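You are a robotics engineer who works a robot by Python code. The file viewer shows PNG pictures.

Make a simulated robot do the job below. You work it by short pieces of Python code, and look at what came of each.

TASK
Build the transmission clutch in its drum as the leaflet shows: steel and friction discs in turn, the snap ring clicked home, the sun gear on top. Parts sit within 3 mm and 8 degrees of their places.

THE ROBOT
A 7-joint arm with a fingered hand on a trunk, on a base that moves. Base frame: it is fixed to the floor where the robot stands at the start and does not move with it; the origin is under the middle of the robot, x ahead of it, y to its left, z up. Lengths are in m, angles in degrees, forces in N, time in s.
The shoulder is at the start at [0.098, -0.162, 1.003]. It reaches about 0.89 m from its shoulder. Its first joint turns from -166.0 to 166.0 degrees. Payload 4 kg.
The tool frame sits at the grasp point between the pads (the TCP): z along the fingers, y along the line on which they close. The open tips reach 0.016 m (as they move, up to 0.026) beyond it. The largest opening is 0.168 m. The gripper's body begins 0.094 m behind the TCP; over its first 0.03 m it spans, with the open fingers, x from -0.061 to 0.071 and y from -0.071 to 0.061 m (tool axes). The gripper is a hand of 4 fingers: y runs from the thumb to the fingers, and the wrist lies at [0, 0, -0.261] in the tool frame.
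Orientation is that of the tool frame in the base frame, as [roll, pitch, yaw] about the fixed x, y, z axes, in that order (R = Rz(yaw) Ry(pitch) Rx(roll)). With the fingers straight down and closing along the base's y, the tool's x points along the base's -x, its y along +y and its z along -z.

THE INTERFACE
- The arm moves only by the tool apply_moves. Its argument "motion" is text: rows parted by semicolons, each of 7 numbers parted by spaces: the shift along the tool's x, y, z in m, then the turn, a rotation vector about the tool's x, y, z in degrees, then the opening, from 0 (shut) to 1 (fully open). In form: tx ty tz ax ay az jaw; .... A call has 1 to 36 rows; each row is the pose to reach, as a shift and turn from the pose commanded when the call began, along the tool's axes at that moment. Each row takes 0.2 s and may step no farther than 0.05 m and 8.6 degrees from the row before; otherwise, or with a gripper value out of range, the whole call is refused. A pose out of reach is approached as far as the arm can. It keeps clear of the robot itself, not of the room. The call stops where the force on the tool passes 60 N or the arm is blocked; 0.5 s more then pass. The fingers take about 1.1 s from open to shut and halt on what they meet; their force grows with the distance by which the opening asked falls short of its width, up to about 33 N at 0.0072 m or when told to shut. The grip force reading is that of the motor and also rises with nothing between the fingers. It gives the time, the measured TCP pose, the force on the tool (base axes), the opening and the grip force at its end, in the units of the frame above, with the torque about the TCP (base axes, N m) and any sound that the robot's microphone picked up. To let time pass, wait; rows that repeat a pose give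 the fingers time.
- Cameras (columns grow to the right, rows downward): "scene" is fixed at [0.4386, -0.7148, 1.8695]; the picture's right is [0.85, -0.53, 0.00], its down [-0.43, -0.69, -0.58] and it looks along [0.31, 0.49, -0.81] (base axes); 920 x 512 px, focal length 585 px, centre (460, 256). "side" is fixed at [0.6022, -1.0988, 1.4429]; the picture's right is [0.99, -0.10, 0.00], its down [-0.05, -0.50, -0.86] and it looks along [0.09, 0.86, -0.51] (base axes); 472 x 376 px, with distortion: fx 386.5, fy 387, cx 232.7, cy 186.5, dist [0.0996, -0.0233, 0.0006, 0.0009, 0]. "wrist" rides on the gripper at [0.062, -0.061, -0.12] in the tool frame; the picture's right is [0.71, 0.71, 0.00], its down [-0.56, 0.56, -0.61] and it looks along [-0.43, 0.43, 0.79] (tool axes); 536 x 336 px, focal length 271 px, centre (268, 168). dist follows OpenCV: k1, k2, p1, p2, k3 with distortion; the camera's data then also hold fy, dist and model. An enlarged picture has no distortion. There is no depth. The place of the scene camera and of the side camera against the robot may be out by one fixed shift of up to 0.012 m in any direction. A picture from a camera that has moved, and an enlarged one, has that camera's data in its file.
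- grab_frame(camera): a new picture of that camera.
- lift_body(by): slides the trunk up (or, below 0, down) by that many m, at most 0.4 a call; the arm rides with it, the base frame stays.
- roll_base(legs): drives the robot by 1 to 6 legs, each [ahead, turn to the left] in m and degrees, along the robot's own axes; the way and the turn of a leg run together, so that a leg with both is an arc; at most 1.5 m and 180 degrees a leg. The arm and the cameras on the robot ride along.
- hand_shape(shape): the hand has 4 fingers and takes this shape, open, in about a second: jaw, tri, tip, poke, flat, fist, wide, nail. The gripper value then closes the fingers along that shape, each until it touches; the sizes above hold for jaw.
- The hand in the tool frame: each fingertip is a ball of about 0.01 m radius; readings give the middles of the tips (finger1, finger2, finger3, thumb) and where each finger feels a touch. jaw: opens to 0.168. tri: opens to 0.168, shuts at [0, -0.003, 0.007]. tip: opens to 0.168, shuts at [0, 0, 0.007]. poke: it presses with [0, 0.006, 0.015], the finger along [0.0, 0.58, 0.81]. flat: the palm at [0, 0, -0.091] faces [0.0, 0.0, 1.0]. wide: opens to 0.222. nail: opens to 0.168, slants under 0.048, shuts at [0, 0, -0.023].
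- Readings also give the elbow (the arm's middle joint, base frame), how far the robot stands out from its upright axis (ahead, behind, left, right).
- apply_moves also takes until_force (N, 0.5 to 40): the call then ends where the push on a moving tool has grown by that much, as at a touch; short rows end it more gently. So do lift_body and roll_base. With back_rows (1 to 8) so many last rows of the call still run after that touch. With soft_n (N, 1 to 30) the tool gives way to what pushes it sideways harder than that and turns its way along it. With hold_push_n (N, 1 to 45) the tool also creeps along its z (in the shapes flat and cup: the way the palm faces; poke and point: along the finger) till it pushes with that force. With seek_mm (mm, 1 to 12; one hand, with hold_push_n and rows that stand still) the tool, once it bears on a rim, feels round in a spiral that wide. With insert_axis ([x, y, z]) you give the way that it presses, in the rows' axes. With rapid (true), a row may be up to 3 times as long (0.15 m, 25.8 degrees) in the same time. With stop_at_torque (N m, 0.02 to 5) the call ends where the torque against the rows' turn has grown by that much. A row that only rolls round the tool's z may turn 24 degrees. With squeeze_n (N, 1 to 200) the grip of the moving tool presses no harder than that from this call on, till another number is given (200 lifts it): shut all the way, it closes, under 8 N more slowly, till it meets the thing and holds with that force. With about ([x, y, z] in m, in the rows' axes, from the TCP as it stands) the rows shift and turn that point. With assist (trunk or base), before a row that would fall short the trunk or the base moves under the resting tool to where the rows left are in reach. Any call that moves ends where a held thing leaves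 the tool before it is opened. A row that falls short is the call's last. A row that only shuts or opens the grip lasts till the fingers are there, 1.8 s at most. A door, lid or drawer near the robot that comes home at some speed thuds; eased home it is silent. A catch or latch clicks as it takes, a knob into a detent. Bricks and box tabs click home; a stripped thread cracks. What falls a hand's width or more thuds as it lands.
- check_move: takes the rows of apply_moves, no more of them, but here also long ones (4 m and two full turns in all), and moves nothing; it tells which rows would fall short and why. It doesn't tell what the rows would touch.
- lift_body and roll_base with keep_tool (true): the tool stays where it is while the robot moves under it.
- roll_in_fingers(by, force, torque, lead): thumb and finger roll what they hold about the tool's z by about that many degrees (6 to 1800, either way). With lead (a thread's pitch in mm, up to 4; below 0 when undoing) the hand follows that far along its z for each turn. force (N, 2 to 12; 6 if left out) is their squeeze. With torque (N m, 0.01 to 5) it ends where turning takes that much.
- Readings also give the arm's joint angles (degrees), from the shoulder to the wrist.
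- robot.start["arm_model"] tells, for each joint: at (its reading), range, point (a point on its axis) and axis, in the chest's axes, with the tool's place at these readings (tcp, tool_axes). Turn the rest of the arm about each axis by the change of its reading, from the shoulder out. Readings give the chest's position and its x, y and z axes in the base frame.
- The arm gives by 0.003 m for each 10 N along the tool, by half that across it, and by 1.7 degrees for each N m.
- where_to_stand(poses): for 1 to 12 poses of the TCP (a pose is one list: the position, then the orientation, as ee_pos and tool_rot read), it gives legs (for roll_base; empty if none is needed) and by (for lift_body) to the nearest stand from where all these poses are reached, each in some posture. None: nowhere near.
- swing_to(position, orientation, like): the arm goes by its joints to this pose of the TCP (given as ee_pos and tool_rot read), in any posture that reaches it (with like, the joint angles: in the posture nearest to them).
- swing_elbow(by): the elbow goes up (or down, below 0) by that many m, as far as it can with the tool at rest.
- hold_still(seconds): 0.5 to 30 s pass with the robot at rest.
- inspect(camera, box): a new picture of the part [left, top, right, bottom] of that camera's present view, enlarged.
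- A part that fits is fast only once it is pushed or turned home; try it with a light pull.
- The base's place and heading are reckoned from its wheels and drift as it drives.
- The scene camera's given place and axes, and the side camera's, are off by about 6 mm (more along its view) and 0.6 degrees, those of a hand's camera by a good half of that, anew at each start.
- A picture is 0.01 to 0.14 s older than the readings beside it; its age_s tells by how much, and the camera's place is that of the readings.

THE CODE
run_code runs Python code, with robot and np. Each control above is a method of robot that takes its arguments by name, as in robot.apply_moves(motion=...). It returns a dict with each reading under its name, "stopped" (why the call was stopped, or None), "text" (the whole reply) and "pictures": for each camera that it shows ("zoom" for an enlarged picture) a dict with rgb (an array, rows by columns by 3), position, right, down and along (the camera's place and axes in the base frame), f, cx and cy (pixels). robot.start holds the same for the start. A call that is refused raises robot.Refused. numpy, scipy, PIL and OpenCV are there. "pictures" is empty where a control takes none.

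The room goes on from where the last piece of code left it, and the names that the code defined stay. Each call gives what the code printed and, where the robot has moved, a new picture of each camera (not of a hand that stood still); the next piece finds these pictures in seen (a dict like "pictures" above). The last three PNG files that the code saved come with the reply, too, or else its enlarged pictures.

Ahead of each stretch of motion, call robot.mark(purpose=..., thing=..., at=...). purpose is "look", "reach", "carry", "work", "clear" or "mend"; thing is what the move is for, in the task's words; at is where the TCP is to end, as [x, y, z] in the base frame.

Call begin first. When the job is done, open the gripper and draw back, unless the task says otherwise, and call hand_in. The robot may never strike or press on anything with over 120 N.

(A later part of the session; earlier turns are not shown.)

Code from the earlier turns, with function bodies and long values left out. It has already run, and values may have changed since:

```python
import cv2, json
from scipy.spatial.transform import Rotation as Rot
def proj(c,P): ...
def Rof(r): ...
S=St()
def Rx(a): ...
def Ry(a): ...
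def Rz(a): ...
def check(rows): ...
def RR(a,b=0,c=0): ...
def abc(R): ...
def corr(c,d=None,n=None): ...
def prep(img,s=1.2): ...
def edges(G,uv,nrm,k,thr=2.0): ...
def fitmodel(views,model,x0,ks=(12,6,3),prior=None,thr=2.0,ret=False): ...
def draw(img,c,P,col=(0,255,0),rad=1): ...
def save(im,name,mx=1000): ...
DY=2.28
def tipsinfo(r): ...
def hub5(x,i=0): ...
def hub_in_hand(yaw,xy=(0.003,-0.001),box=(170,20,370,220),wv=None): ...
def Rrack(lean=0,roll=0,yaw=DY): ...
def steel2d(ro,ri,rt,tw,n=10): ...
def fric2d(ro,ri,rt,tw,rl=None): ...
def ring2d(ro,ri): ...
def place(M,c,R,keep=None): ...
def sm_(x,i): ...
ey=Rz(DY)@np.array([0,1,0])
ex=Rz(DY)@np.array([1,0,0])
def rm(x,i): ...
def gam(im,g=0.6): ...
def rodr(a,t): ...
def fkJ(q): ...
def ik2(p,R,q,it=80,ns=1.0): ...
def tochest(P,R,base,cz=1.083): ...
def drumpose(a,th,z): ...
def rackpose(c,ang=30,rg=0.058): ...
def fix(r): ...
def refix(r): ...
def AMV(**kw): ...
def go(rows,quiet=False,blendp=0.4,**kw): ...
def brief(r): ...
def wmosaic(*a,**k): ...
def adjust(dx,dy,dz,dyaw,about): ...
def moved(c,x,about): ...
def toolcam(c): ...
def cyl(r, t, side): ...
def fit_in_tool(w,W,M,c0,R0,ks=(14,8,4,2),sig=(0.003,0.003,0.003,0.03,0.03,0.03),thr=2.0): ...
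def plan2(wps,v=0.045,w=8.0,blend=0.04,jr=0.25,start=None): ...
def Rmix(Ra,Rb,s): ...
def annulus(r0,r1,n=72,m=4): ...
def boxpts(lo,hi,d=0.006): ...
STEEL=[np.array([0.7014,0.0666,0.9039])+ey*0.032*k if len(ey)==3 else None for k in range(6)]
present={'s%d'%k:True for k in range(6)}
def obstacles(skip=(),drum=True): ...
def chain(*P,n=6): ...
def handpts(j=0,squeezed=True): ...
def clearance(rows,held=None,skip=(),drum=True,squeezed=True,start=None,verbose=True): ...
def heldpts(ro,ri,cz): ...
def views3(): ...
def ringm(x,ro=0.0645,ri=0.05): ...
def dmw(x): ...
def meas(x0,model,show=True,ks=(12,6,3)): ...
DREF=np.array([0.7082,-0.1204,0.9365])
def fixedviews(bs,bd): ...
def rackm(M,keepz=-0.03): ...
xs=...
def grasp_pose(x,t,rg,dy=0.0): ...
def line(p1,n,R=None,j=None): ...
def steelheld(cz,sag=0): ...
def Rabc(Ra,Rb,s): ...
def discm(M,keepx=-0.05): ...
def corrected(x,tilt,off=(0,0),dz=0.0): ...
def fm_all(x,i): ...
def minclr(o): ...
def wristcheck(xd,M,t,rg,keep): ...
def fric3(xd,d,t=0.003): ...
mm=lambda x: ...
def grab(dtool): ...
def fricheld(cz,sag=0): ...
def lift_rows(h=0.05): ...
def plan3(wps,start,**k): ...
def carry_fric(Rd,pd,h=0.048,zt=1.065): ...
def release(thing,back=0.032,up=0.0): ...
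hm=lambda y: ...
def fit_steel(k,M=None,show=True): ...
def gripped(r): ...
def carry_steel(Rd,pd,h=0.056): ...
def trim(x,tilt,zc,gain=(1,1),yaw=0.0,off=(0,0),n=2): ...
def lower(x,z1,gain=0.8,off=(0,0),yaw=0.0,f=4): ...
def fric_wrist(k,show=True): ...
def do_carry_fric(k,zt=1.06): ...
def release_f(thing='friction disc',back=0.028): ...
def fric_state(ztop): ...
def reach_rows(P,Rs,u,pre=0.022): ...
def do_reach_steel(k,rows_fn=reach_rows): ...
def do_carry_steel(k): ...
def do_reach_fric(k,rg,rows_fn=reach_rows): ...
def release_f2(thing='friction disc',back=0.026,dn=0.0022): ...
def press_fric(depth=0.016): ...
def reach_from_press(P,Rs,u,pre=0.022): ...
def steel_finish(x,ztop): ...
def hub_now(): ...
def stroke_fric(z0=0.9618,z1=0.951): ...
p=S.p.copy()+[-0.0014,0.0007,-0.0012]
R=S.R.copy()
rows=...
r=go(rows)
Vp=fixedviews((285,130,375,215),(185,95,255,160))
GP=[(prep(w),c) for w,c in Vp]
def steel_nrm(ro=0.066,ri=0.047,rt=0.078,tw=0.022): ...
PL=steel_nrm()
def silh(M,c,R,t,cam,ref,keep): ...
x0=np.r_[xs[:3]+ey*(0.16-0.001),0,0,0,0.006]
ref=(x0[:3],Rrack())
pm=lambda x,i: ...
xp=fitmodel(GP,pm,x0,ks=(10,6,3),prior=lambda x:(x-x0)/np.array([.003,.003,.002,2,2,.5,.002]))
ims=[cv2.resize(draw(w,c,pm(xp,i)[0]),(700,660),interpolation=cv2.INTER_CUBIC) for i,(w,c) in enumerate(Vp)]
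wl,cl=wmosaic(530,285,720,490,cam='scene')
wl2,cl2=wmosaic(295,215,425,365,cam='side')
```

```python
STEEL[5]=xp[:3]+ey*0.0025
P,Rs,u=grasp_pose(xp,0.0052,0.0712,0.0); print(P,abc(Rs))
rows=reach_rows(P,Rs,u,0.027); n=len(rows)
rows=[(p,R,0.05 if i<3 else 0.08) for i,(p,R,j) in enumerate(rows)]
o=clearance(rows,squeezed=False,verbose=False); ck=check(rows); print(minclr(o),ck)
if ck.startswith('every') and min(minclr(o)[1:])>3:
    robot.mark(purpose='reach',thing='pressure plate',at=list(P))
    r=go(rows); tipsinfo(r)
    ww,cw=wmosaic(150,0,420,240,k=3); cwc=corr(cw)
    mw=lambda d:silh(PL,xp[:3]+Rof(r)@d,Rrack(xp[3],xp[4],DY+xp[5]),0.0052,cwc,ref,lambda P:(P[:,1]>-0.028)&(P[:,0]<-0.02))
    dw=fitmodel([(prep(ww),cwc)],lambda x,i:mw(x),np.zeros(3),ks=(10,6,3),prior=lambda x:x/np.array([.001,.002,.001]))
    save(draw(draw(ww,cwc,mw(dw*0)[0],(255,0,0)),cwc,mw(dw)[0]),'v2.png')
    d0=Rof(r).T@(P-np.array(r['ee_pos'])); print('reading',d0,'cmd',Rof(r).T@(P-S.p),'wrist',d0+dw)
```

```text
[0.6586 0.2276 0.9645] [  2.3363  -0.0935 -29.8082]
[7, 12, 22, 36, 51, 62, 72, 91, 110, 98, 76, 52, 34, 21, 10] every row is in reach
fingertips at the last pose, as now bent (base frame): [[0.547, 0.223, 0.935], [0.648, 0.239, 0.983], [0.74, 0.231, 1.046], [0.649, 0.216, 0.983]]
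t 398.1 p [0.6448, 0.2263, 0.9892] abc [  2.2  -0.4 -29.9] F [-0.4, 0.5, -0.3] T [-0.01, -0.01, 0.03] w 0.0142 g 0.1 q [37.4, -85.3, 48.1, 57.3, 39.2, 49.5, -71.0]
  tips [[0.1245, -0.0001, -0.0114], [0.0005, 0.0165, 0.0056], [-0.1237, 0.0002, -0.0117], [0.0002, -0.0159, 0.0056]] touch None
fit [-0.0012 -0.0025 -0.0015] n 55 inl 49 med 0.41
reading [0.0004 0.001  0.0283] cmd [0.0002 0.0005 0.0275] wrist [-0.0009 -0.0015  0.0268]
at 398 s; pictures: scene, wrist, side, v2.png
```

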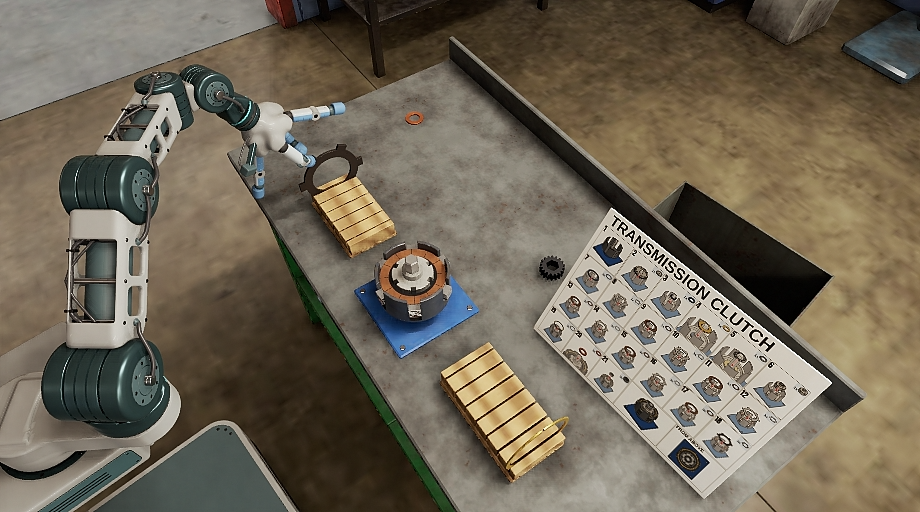

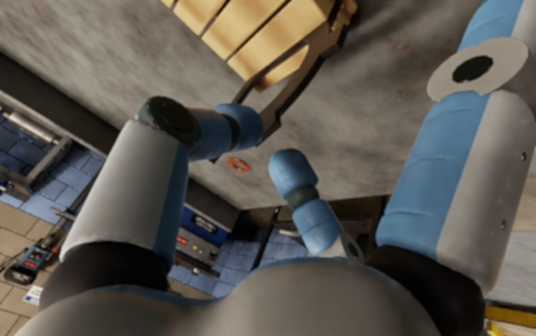

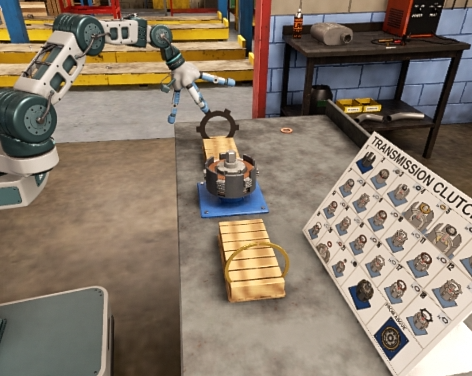

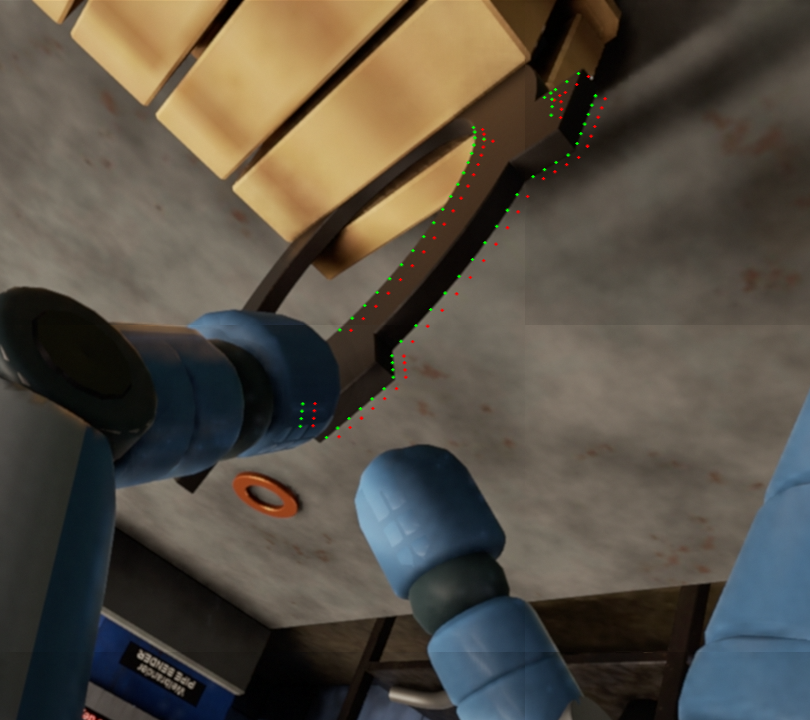

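```python
r=grab([-0.0003,-0.0003,0.0278])
if gripped(r):
    present['s5']=False
    robot.mark(purpose='carry',thing='pressure plate',at=[0.638,-0.123,0.95])
    p=S.p.copy()
    r=go([(p+[0,0,d],S.R,0) for d in (0.002,0.007,0.017,0.032,0.047,0.058)]); tipsinfo(r)
    Vq=fixedviews((275,105,375,215),(175,70,265,160)); GQ=[(prep(w),c) for w,c in Vq]
    best=None
    for roll in (0,-10,-20,-30):
        pin=xp[:3]+Rrack()@[-0.033,0.057,0]+[0,0,0.058]; c0=pin-Rrack(0,roll)@[-0.033,0.057,0]
        x0=np.r_[c0,0,roll,0]; ref2=(c0,Rrack(0,roll))
        pm2=lambda x,i:silh(PL,x[:3],Rrack(x[3],x[4],DY+x[5]),0.0052,Vq[i][1],ref2,lambda P:P[:,1]<0.045)
        xq=fitmodel(GQ,pm2,x0,ks=(12,6,3),prior=lambda x:(x-x0)/np.array([.01,.003,.01,2,10,1]))
        if roll==0:
            for i,(w,c) in enumerate(Vq): save(draw(w,c,pm2(xq,i)[0]),'v%d.png'%i)
```

```text
t 399.7 p [0.6603, 0.2277, 0.9647] abc [  2.3  -0.3 -29.9] F [-1.1, -0.3, -1.1] T [-0.02, 0.02, 0.01] w 0.0142 g 0.0 q [39.0, -85.3, 53.7, 53.1, 37.1, 48.1, -70.2]
  tips [[0.1245, -0.0001, -0.0114], [0.0005, 0.0165, 0.0056], [-0.1237, 0.0002, -0.0117], [0.0002, -0.0159, 0.0056]] touch None
None
t 402.0 p [0.6591, 0.2284, 0.966] abc [  2.3  -0.3 -30.1] F [0.5, 0.2, 0.1] T [0.03, 0.01, 0.02] w 0.0053 g 33.1 q [39.0, -85.3, 53.4, 53.3, 37.1, 48.1, -70.2]
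  extra {'mean force': [0.33, 0.18, 0.08]}
  tips [[0.0979, 0.0001, 0.0047], [-0.0001, 0.0086, 0.0054], [-0.0978, -0.0005, 0.0048], [-0.0006, -0.0093, 0.0057]] touch [None, [-0.0007, 0.0032, 0.0048], None, [0.0, -0.0028, 0.0044]]
t 404.3 p [0.6585, 0.229, 1.0219] abc [  2.3  -0.3 -29.7] F [0.3, 0.4, -4.2] T [0.0, 0.1, -0.02] w 0.0053 g 33.2 q [32.9, -79.5, 46.9, 53.3, 42.4, 53.4, -76.7]
  tips [[0.0979, 0.0001, 0.0047], [-0.0001, 0.0086, 0.0054], [-0.0985, 0.0001, 0.0053], [-0.0006, -0.0093, 0.0057]] touch [None, [0.0, 0.0033, 0.0045], None, [0.0004, -0.0037, 0.0044]]
fit [ 0.6891  0.2289  0.9606  1.3604  3.2934 -1.5895] n 93 inl 63 med 1.0
fit [ 0.6838  0.226   0.9555 -0.8194 -8.2679 -0.3905] n 328 inl 324 med 0.07
fit [  0.6775   0.2272   0.951   -4.0207 -26.9536   8.7023] n 105 inl 70 med 1.03
fit [  0.6648   0.2283   0.9498  -3.3045 -35.7147   1.0222] n 97 inl 62 med 0.95
at 404 s; pictures: scene, wrist, side, v0.png, v1.png
```

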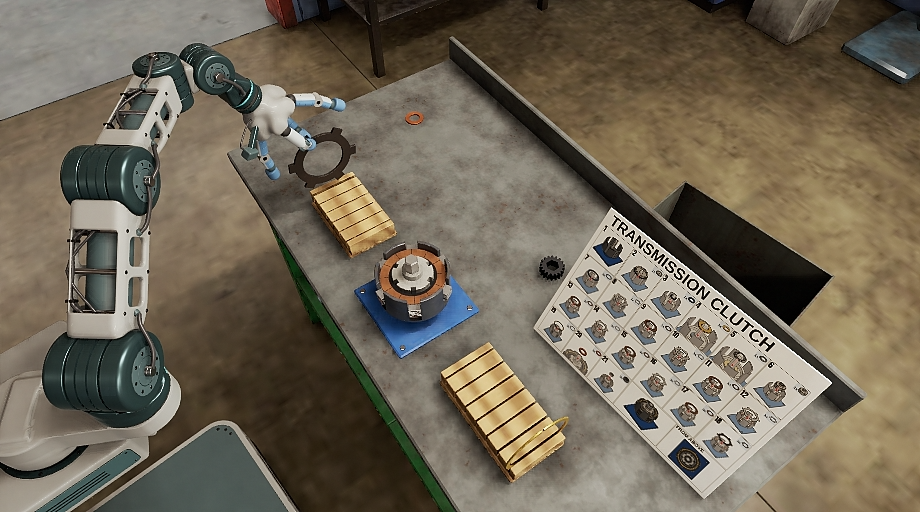

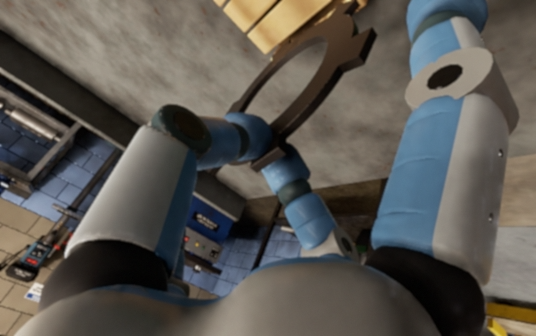

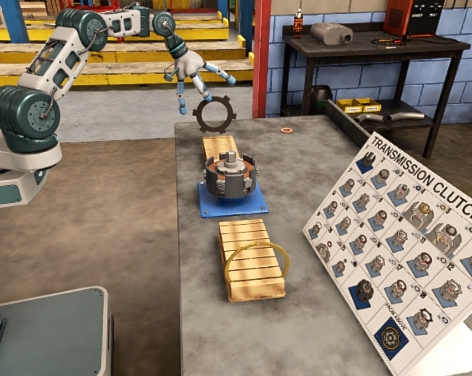

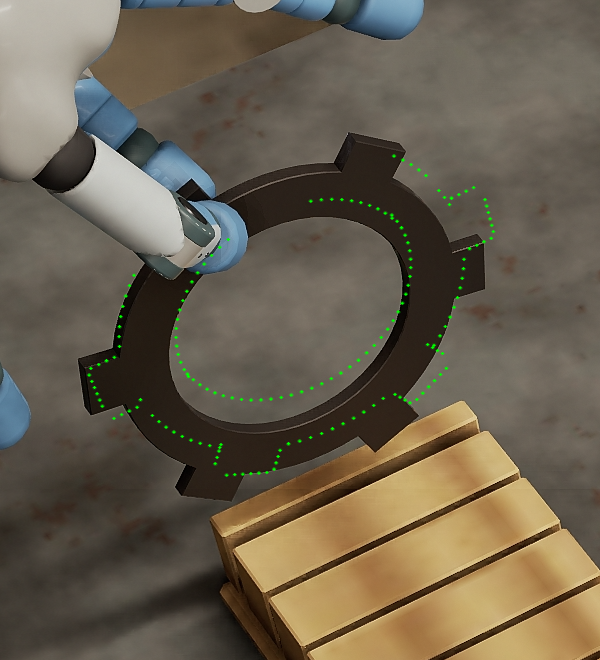

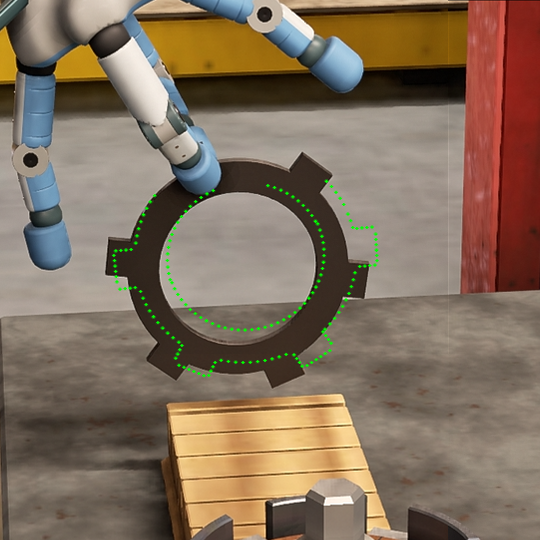

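```python
Rd=Rz(6)@RR(90+DY,-89.5); pd=np.array([*DREF[:2],1.0])-0.070*ex+[0,0.0005,0]
p=S.p.copy(); R=S.R.copy(); Y=lambda s:p[1]+(pd[1]-p[1])*s
Rd_=RR(98.3,-89.5)
wp=[([p[0]-0.004,p[1]-0.004,1.055],Rabc(R,Rd_,0.1),0),([p[0]-0.012,Y(0.12),1.078],Rabc(R,Rd_,0.33),0),([0.642,Y(0.42),1.085],Rabc(R,Rd_,0.68),0),([0.638,Y(0.74),1.066],Rabc(R,Rd_,0.93),0),(pd+[0,0,0.04],Rd,0),(pd,Rd,0)]
rows=plan2(wp,blend=0.04,w=7,v=0.04)
held=steelheld(0.072,0)@Ry(8).T@Rx(-16).T
o=clearance(rows,held,verbose=False); ck=check(rows); print(minclr(o),ck)
def platem(V,x0,keepx=-0.045):
    ref=(np.array(x0[:3]),Rz(DY)@Ry(x0[3])@Rx(x0[4])@Rz(x0[5]))
    return lambda x,i:silh(PL,x[:3],Rz(DY)@Ry(x[3])@Rx(x[4])@Rz(x[5]),0.0052,V[i][1],ref,lambda P:P[:,0]>keepx)
def meas_plate(x0s,ks=(14,8,5,3),keepx=-0.045):
    V=fixedviews((355,200,475,335),(185,115,275,215)); G=[(prep(w),c) for w,c in V]; best=None
    for x0 in x0s:
        m=platem(V,x0,keepx); x=fitmodel(G,m,x0,ks=ks); sc=0
        for i,(g,c) in enumerate(G):
            P,T=m(x,i); uv=proj(c,P); dd=proj(c,P+T*1e-4)-uv; dd/=np.linalg.norm(dd,axis=1)[:,None]; n=np.c_[-dd[:,1],dd[:,0]]
            e,ok=edges(g,uv,n,3); sc+=(ok&(np.linalg.norm(e-uv,axis=1)<1.2)).sum()
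        if best is None or sc>best[0]: best=(sc,x,m)
    sc,x,m=best
    for i,(w,c) in enumerate(V): save(draw(w,c,m(x,i)[0]),'v%d.png'%i)
    print('plate',sc,x,x[:3]-DREF); return x
if ck.startswith('every') and min(minclr(o)[2:])>8:
    r=go(rows); tipsinfo(r)
    x=meas_plate([[0.708,-0.1204,1.0026-0.068*np.sin(np.radians(t)),t,0,0] for t in (6,12,18,24)])
```

```text
[20, 23, 29, 37, 42, 48, 54, 60, 66, 73, 81, 82, 74, 69, 62, 53, 51, 48, 42, 30, 20] every row is in reach
fingertips at the last pose, as now bent (base frame): [[0.658, -0.22, 0.998], [0.644, -0.123, 0.989], [0.63, -0.026, 0.999], [0.644, -0.123, 1.007]]
t 409.2 p [0.6394, -0.1227, 1.0] abc [ 79.7 -89.4 -18.4] F [-0.6, 0.0, -3.4] T [-0.03, 0.25, 0.0] w 0.0063 g 33.4 q [89.5, -110.5, 51.8, 120.9, 71.2, -66.6, -109.9]
  tips [[0.0979, 0.0001, 0.0047], [0.0006, 0.0059, 0.005], [-0.0985, 0.0001, 0.0053], [0.0003, -0.0115, 0.0059]] touch [None, [0.0001, 0.0008, 0.0059], None, [0.0002, -0.006, 0.0044]]
fit [ 0.7096 -0.1175  0.9888  4.0329 -1.0093  1.6486] n 135 inl 81 med 1.24
fit [ 0.7063 -0.1203  0.9854 10.6253 -0.9293  2.8089] n 147 inl 89 med 1.11
fit [ 0.706  -0.1213  0.9806 18.638  -1.3616  1.9713] n 157 inl 89 med 1.23
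fit [ 0.705  -0.1187  0.9732 28.0699 -1.2096  2.2188] n 311 inl 284 med 0.42
plate 279 [ 0.705  -0.1187  0.9732 28.0699 -1.2096  2.2188] [-0.0032  0.0017  0.0367]
at 409 s; pictures: scene, wrist, side, v0.png, v1.png
```

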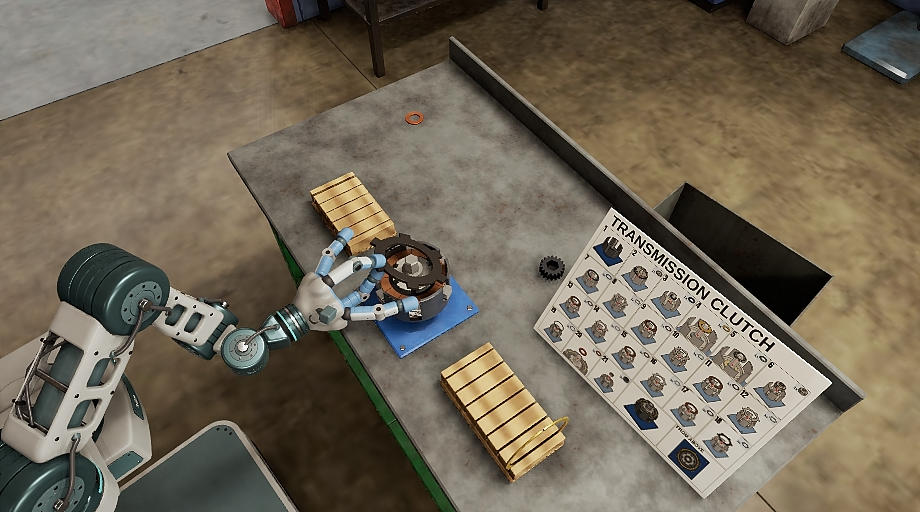

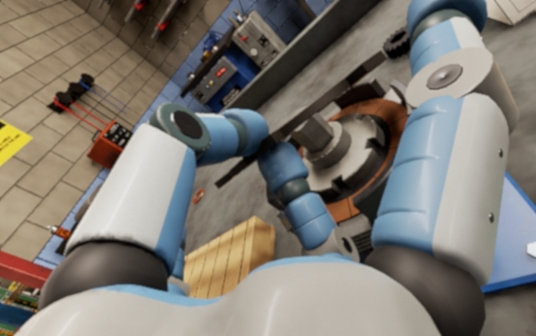

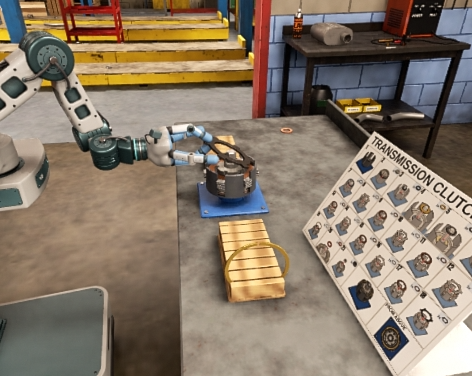

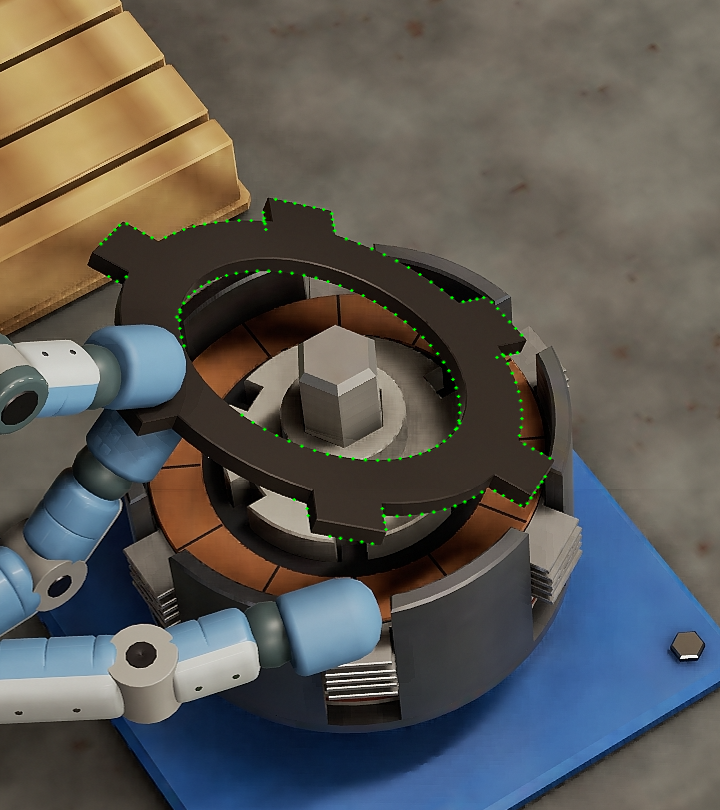

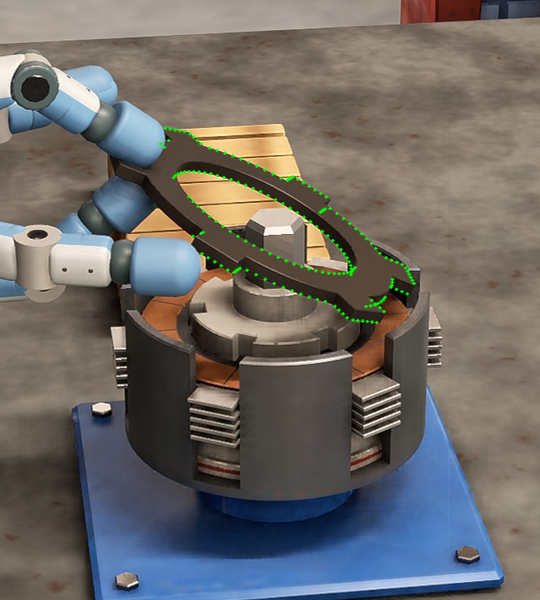

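```python
p1,R1,pn=corrected(x,x[3],(x[0]-DREF[0],0.0003),0.0); print(S.p,p1)
r=go(line(p1,2,R1)); tipsinfo(r)
x=meas_plate([[0.705,-0.1204,0.9732,28,0,0]],ks=(8,5,3))
```

```text
[ 0.6387 -0.1227  1.0004] [ 0.6386 -0.1212  1.0004]
t 410.7 p [0.6385, -0.1216, 0.9987] abc [ 69.4 -89.6 -26.6] F [0.0, -0.2, -4.0] T [0.04, 0.2, -0.02] w 0.0064 g 33.2 q [94.6, -116.3, 54.9, 115.2, 68.9, -63.0, -113.1]
  tips [[0.0979, 0.0001, 0.0047], [0.0001, 0.0072, 0.0045], [-0.0985, 0.0001, 0.0053], [0.0003, -0.0115, 0.0059]] touch [None, [-0.0004, 0.0011, 0.0064], None, [0.0007, -0.0065, 0.0039]]
fit [ 0.7057 -0.1196  0.9719 28.0798 -0.3142  0.2615] n 315 inl 294 med 0.47
plate 291 [ 0.7057 -0.1196  0.9719 28.0798 -0.3142  0.2615] [-0.0025  0.0008  0.0354]
at 411 s; pictures: scene, wrist, side, v0.png, v1.png
```

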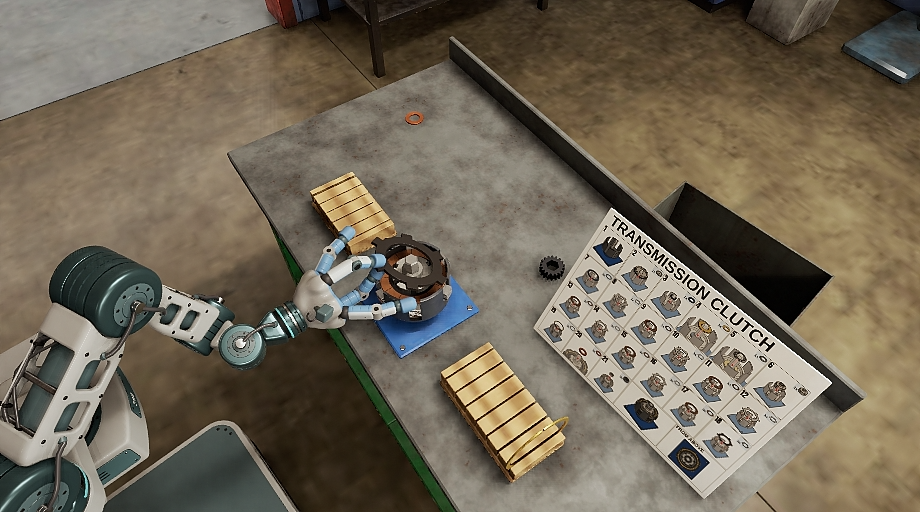

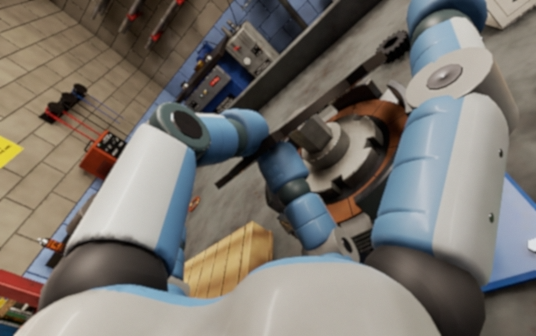

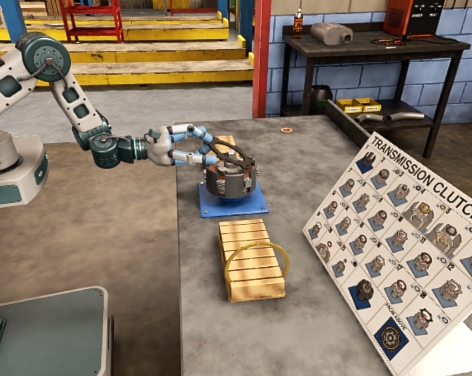

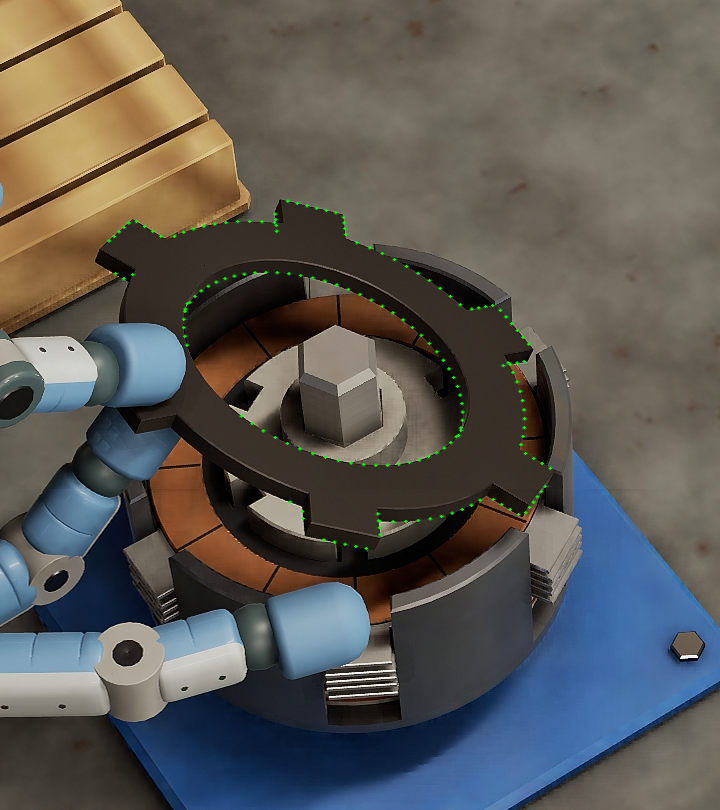

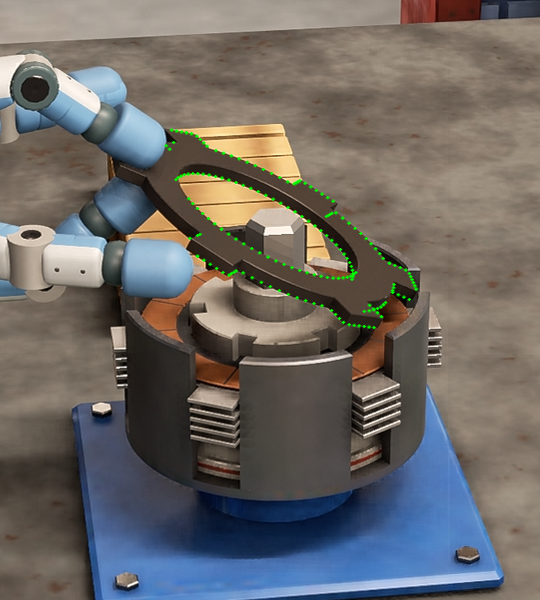

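```python
p1,R1,pn=corrected(x,x[3],(x[0]-DREF[0],0.0),0.0); e3=ex
rows=[(p1+0.001*e3,R1,0),(p1+0.004*e3-[0,0,0.001],R1,0),(p1+0.007*e3-[0,0,0.004],R1,0),(p1+0.0073*e3-[0,0,0.008],R1,0),(p1+0.0073*e3-[0,0,0.012],R1,0),(p1+0.007*e3-[0,0,0.016],R1,0)]
r=go(rows,until_force=5); tipsinfo(r); print(r['stopped'])
x=meas_plate([[0.7128,-0.1202,0.9719+r['ee_pos'][2]-0.9987,t,0,0] for t in (28,25)],ks=(10,5,3))
```

```text
t 413.1 p [0.645, -0.1218, 0.9821] abc [ 61.6 -89.3 -33.7] F [-0.5, 0.0, -3.7] T [0.02, 0.22, -0.01] w 0.0063 g 32.7 q [94.7, -116.1, 58.9, 111.5, 69.5, -62.9, -112.0]
  tips [[0.0979, 0.0001, 0.0047], [0.0001, 0.0072, 0.0045], [-0.0985, 0.0001, 0.0053], [0.0001, -0.0112, 0.0062]] touch [None, [-0.0002, 0.0023, 0.0057], None, [0.0005, -0.006, 0.0034]]
None
fit [ 0.713  -0.1208  0.956  27.0045  0.4159 -0.0196] n 304 inl 287 med 0.44
fit [ 0.713  -0.1208  0.956  26.9986  0.4265 -0.0121] n 304 inl 287 med 0.39
plate 284 [ 0.713  -0.1208  0.956  27.0045  0.4159 -0.0196] [ 0.0048 -0.0004  0.0195]
at 413 s; pictures: scene, wrist, side, v0.png, v1.png
```

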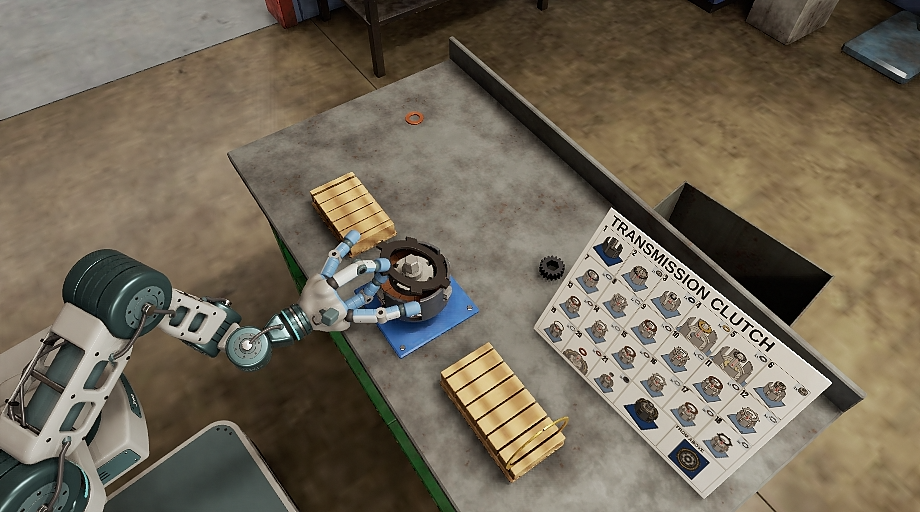

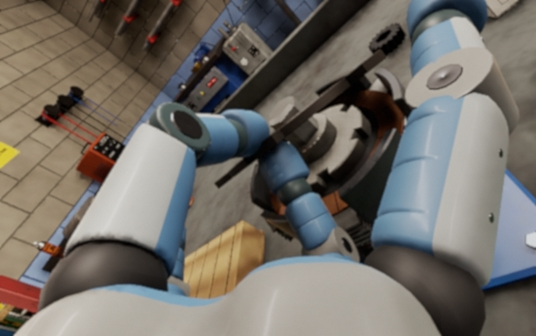

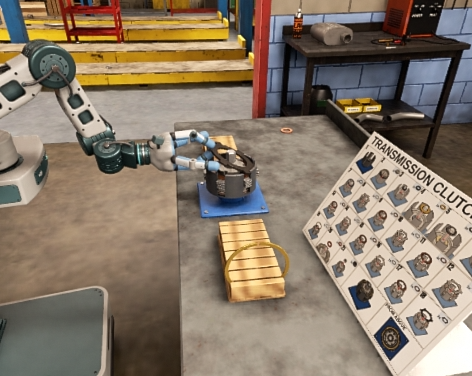

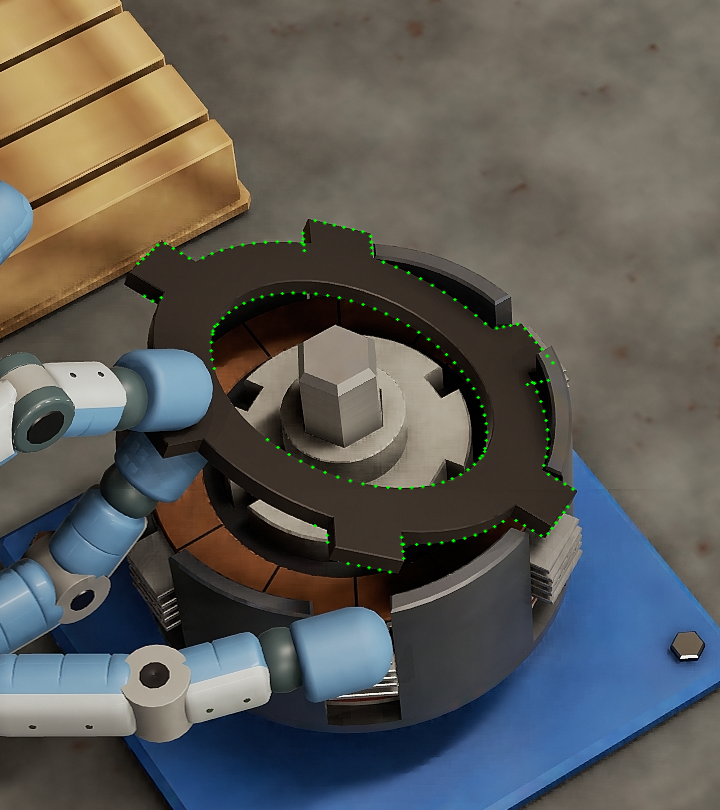

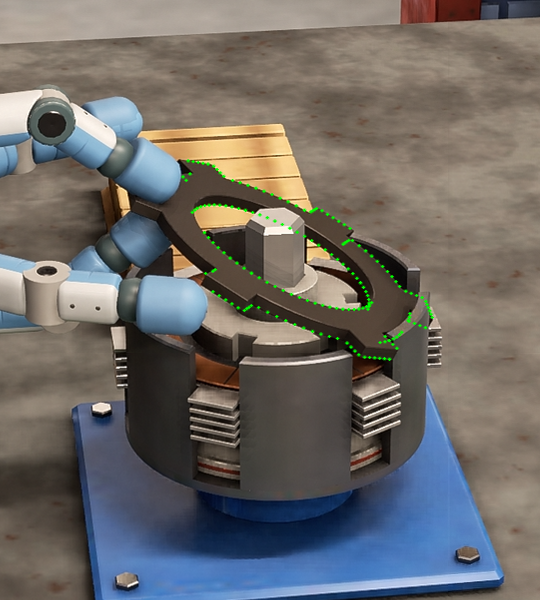

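```python
def pinch_at(t,xc): 
    t=np.radians(t); return np.array([xc-0.0026*np.sin(t)-0.0673*np.cos(t), max(0.9157+0.1453*np.sin(t),0.9183+0.1323*np.sin(t))+0.0026*np.cos(t)])
def plate_arc(x,steps,dy=0.0):
    q0=pinch_at(x[3],x[0]-DREF[0]); pt=np.array([0,-0.0026,0.005]); W0=S.p+S.R@pt; rows=[]
    for i,(t,xc,dth) in enumerate(steps):
        q=pinch_at(t,xc)-q0; R=Rot.from_rotvec(np.radians(dth)*ey).as_matrix()@S.R
        rows.append((W0+q[0]*ex+[0,0,q[1]]+ey*dy*min(1,(i+1)/2)-R@pt,R,0))
    return rows
rows=plate_arc(x,[(25,0.0042,0.5),(23,0.0037,1),(21,0.0032,2),(19,0.0027,3),(17,0.0022,4),(15,0.0017,5),(13.5,0.0013,5.5)],dy=0.0003)
r=go(rows,until_force=7); tipsinfo(r); print(r['stopped'])
x=meas_plate([[0.7096,-0.1204,0.9183+0.0052+0.065*np.sin(np.radians(t)),t,0,0] for t in (13.5,17)],ks=(10,5,3))
```

```text
t 415.1 p [0.6369, -0.1221, 0.9507] abc [ 86.5 -84.1  -8.8] F [0.9, -0.1, -3.2] T [-0.02, 0.1, 0.01] w 0.0055 g 32.2 q [91.4, -114.1, 58.7, 115.6, 67.0, -61.2, -112.2]
  tips [[0.0979, 0.0001, 0.0047], [0.0006, 0.0094, 0.0063], [-0.0985, 0.0001, 0.0053], [0.0003, -0.0089, 0.0047]] touch [None, [0.0, 0.0029, 0.0059], None, [0.0002, -0.0027, 0.005]]
None
fit [ 0.709  -0.1203  0.9385 12.6459  0.5948  0.1509] n 263 inl 227 med 0.38
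fit [ 0.7094 -0.1205  0.9407 13.7237 -1.4636  0.1674] n 256 inl 165 med 0.95
plate 215 [ 0.709  -0.1203  0.9385 12.6459  0.5948  0.1509] [0.0008 0.0001 0.002 ]
at 415 s; pictures: scene, wrist, side, v0.png, v1.png
```

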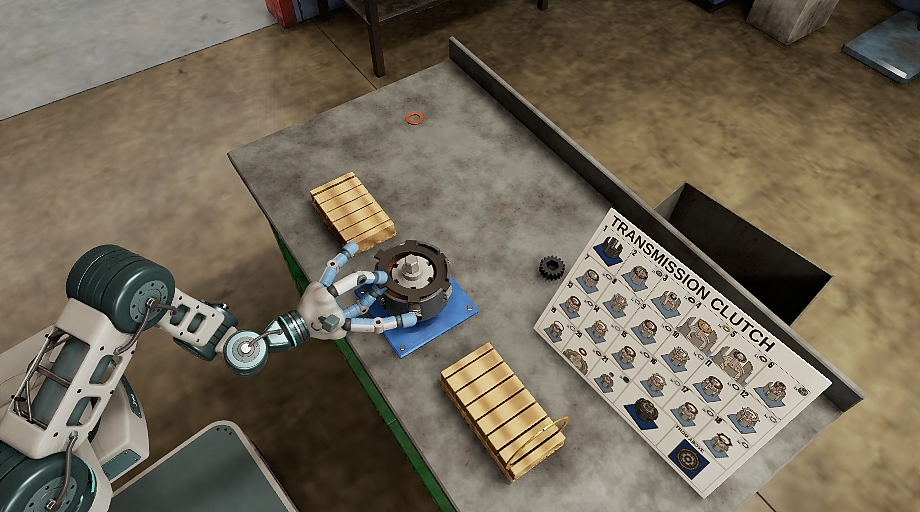

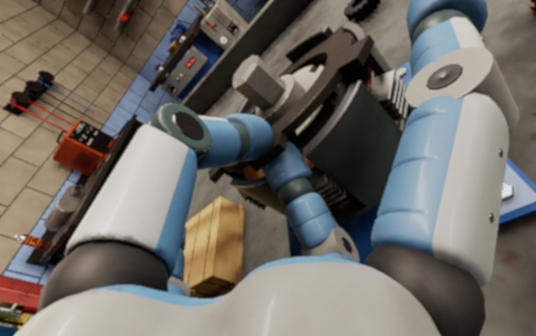

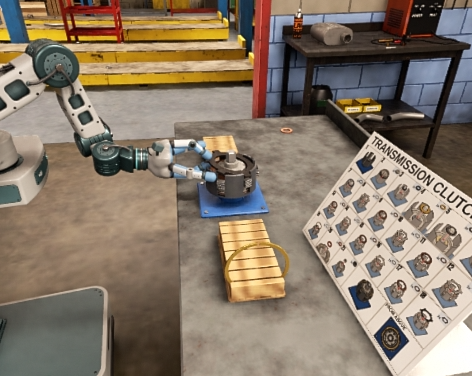

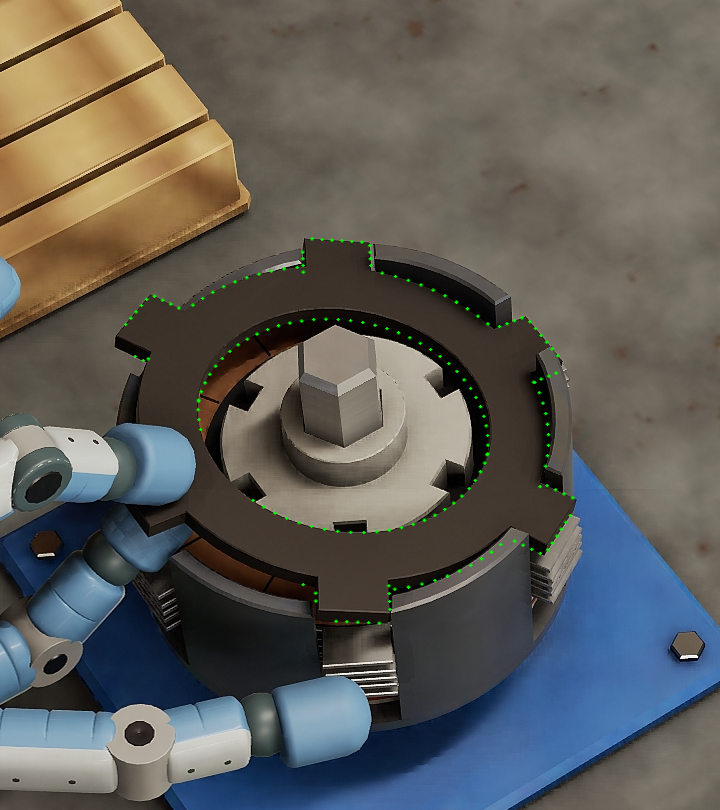

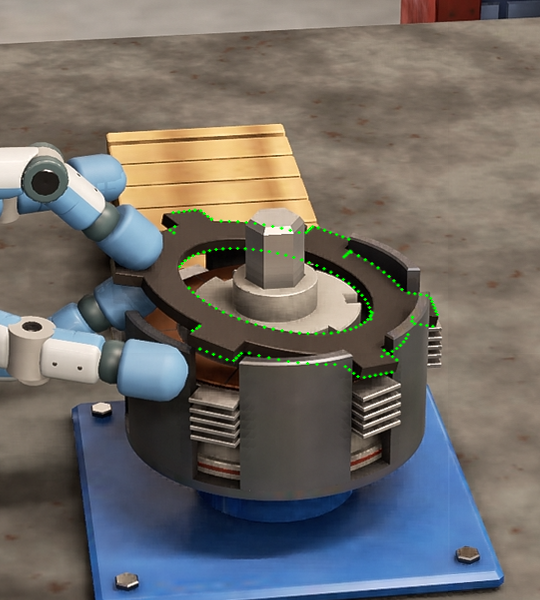

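```python
rows=plate_arc(x,[(11.7,0.0007,2),(10.8,0.0006,4),(10,0.0005,5.5),(9.3,0.0004,6.5)])
r=go(rows,until_force=5); tipsinfo(r); print(r['stopped'])
x=meas_plate([[0.7088,-0.1204,0.9183+0.0052+0.065*np.sin(np.radians(t)),t,0,0] for t in (10,12)],ks=(8,5,3))
```

```text
t 416.3 p [0.6369, -0.1216, 0.9446] abc [ 90.1 -77.9  -5.2] F [-0.3, 0.4, -2.3] T [0.0, 0.06, 0.03] w 0.0062 g 32.6 q [80.6, -104.0, 50.9, 126.1, 60.2, -59.2, -116.5]
  tips [[0.0979, 0.0001, 0.0047], [0.0006, 0.0094, 0.0063], [-0.0985, 0.0001, 0.0053], [-0.0003, -0.0081, 0.0031]] touch [None, [-0.0002, 0.004, 0.0063], None, [0.0005, -0.002, 0.0041]]
None
fit [ 0.7085 -0.1207  0.9347  9.4615  0.8154  0.2849] n 267 inl 217 med 0.44
fit [ 0.7086 -0.1206  0.9347  9.4739  0.7925  0.2793] n 262 inl 221 med 0.43
plate 215 [ 0.7085 -0.1207  0.9347  9.4615  0.8154  0.2849] [ 0.0003 -0.0003 -0.0018]
at 416 s; pictures: scene, wrist, side, v0.png, v1.png
```

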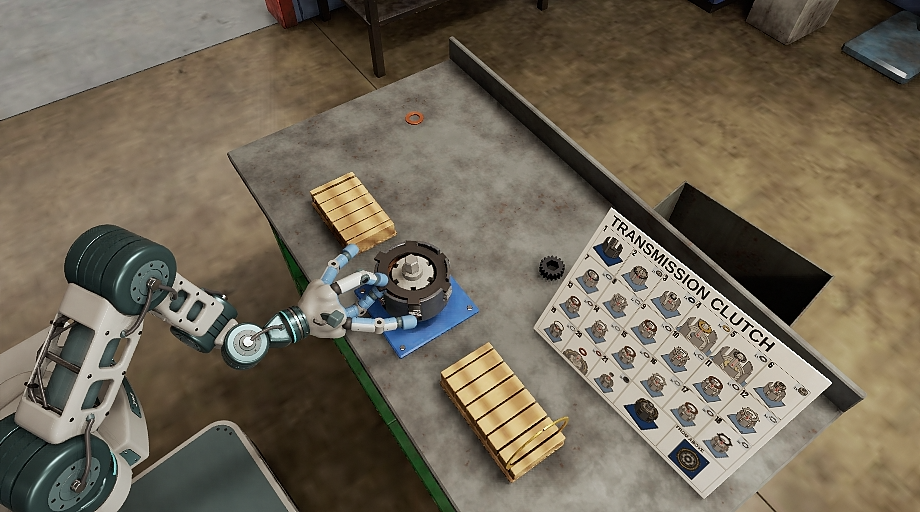

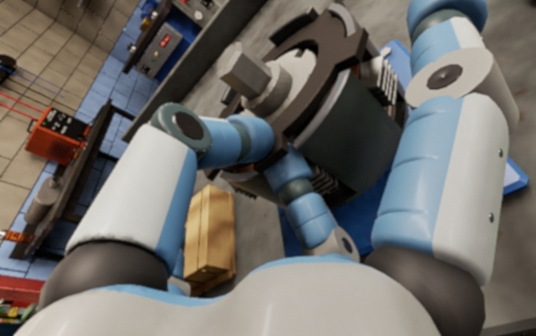

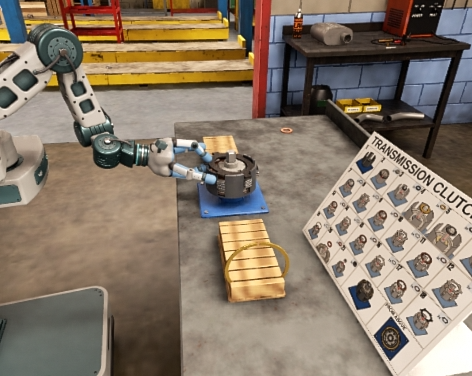

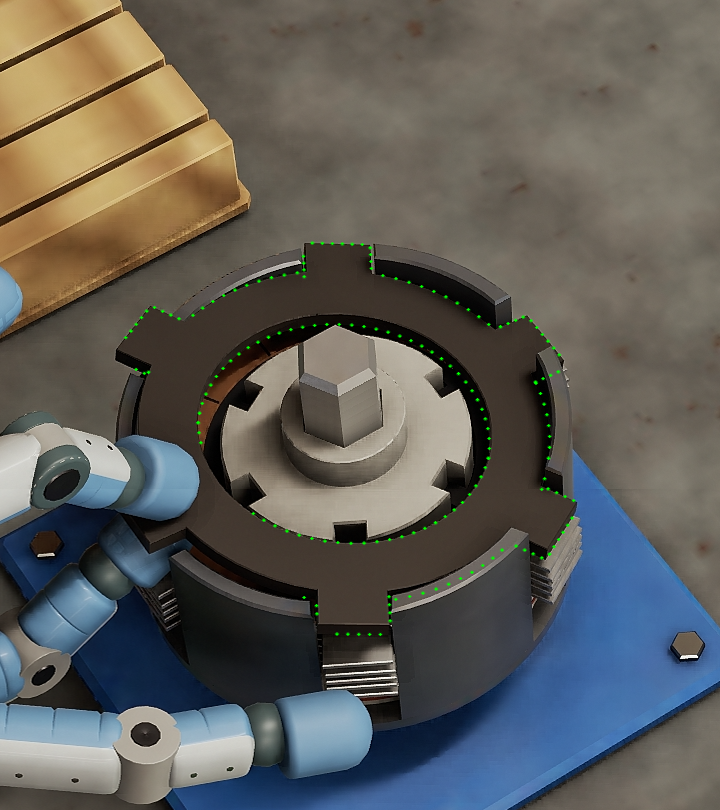

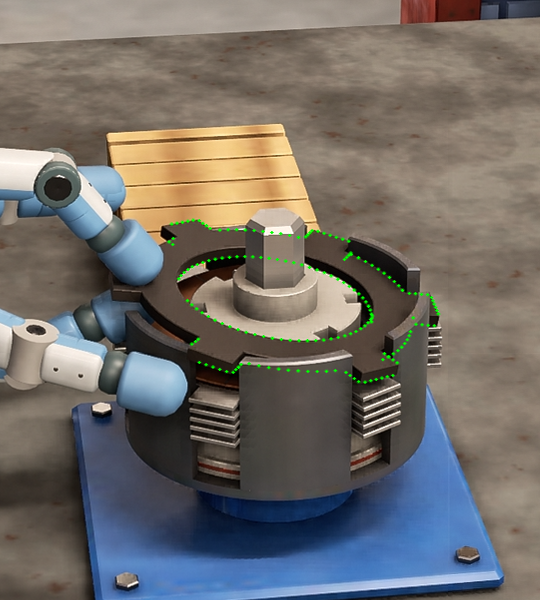

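```python
p=S.p.copy(); R=S.R.copy()
robot.mark(purpose='clear',thing='pressure plate',at=list(p-0.036*ex))
rows=[(p-d*ex+[0,0,h],R,0.07) for d,h in ((0.002,0.0015),(0.006,0.0),(0.011,-0.003),(0.016,-0.006),(0.022,-0.008),(0.036,-0.005))]
r=go(rows); tipsinfo(r); print(r['stopped'])
x=meas_plate([[0.7082,-0.1204,0.9183+0.0052+0.065*np.sin(np.radians(t)),t,0,0] for t in (0,8)],ks=(8,5,3),keepx=-0.1)
```

```text
t 418.0 p [0.6002, -0.1238, 0.9394] abc [ 92.  -77.6  -3.3] F [-0.5, 0.5, 0.0] T [0.01, 0.0, 0.02] w 0.0118 g 0.1 q [90.7, -116.7, 53.0, 126.5, 65.4, -57.9, -110.7]
  tips [[0.1158, 0.0001, -0.0062], [0.0006, 0.0147, 0.0065], [-0.1156, 0.0001, -0.0063], [0.0007, -0.0146, 0.0061]] touch None
None
fit [ 0.7088 -0.1203  0.9242  0.1787  0.1004 -0.1213] n 299 inl 239 med 0.46
fit [ 0.7078 -0.1241  0.9346  6.9324 -0.1558 -0.0317] n 257 inl 144 med 1.34
plate 231 [ 0.7088 -0.1203  0.9242  0.1787  0.1004 -0.1213] [ 0.0006  0.0001 -0.0123]
at 418 s; pictures: scene, wrist, side, v0.png, v1.png
```

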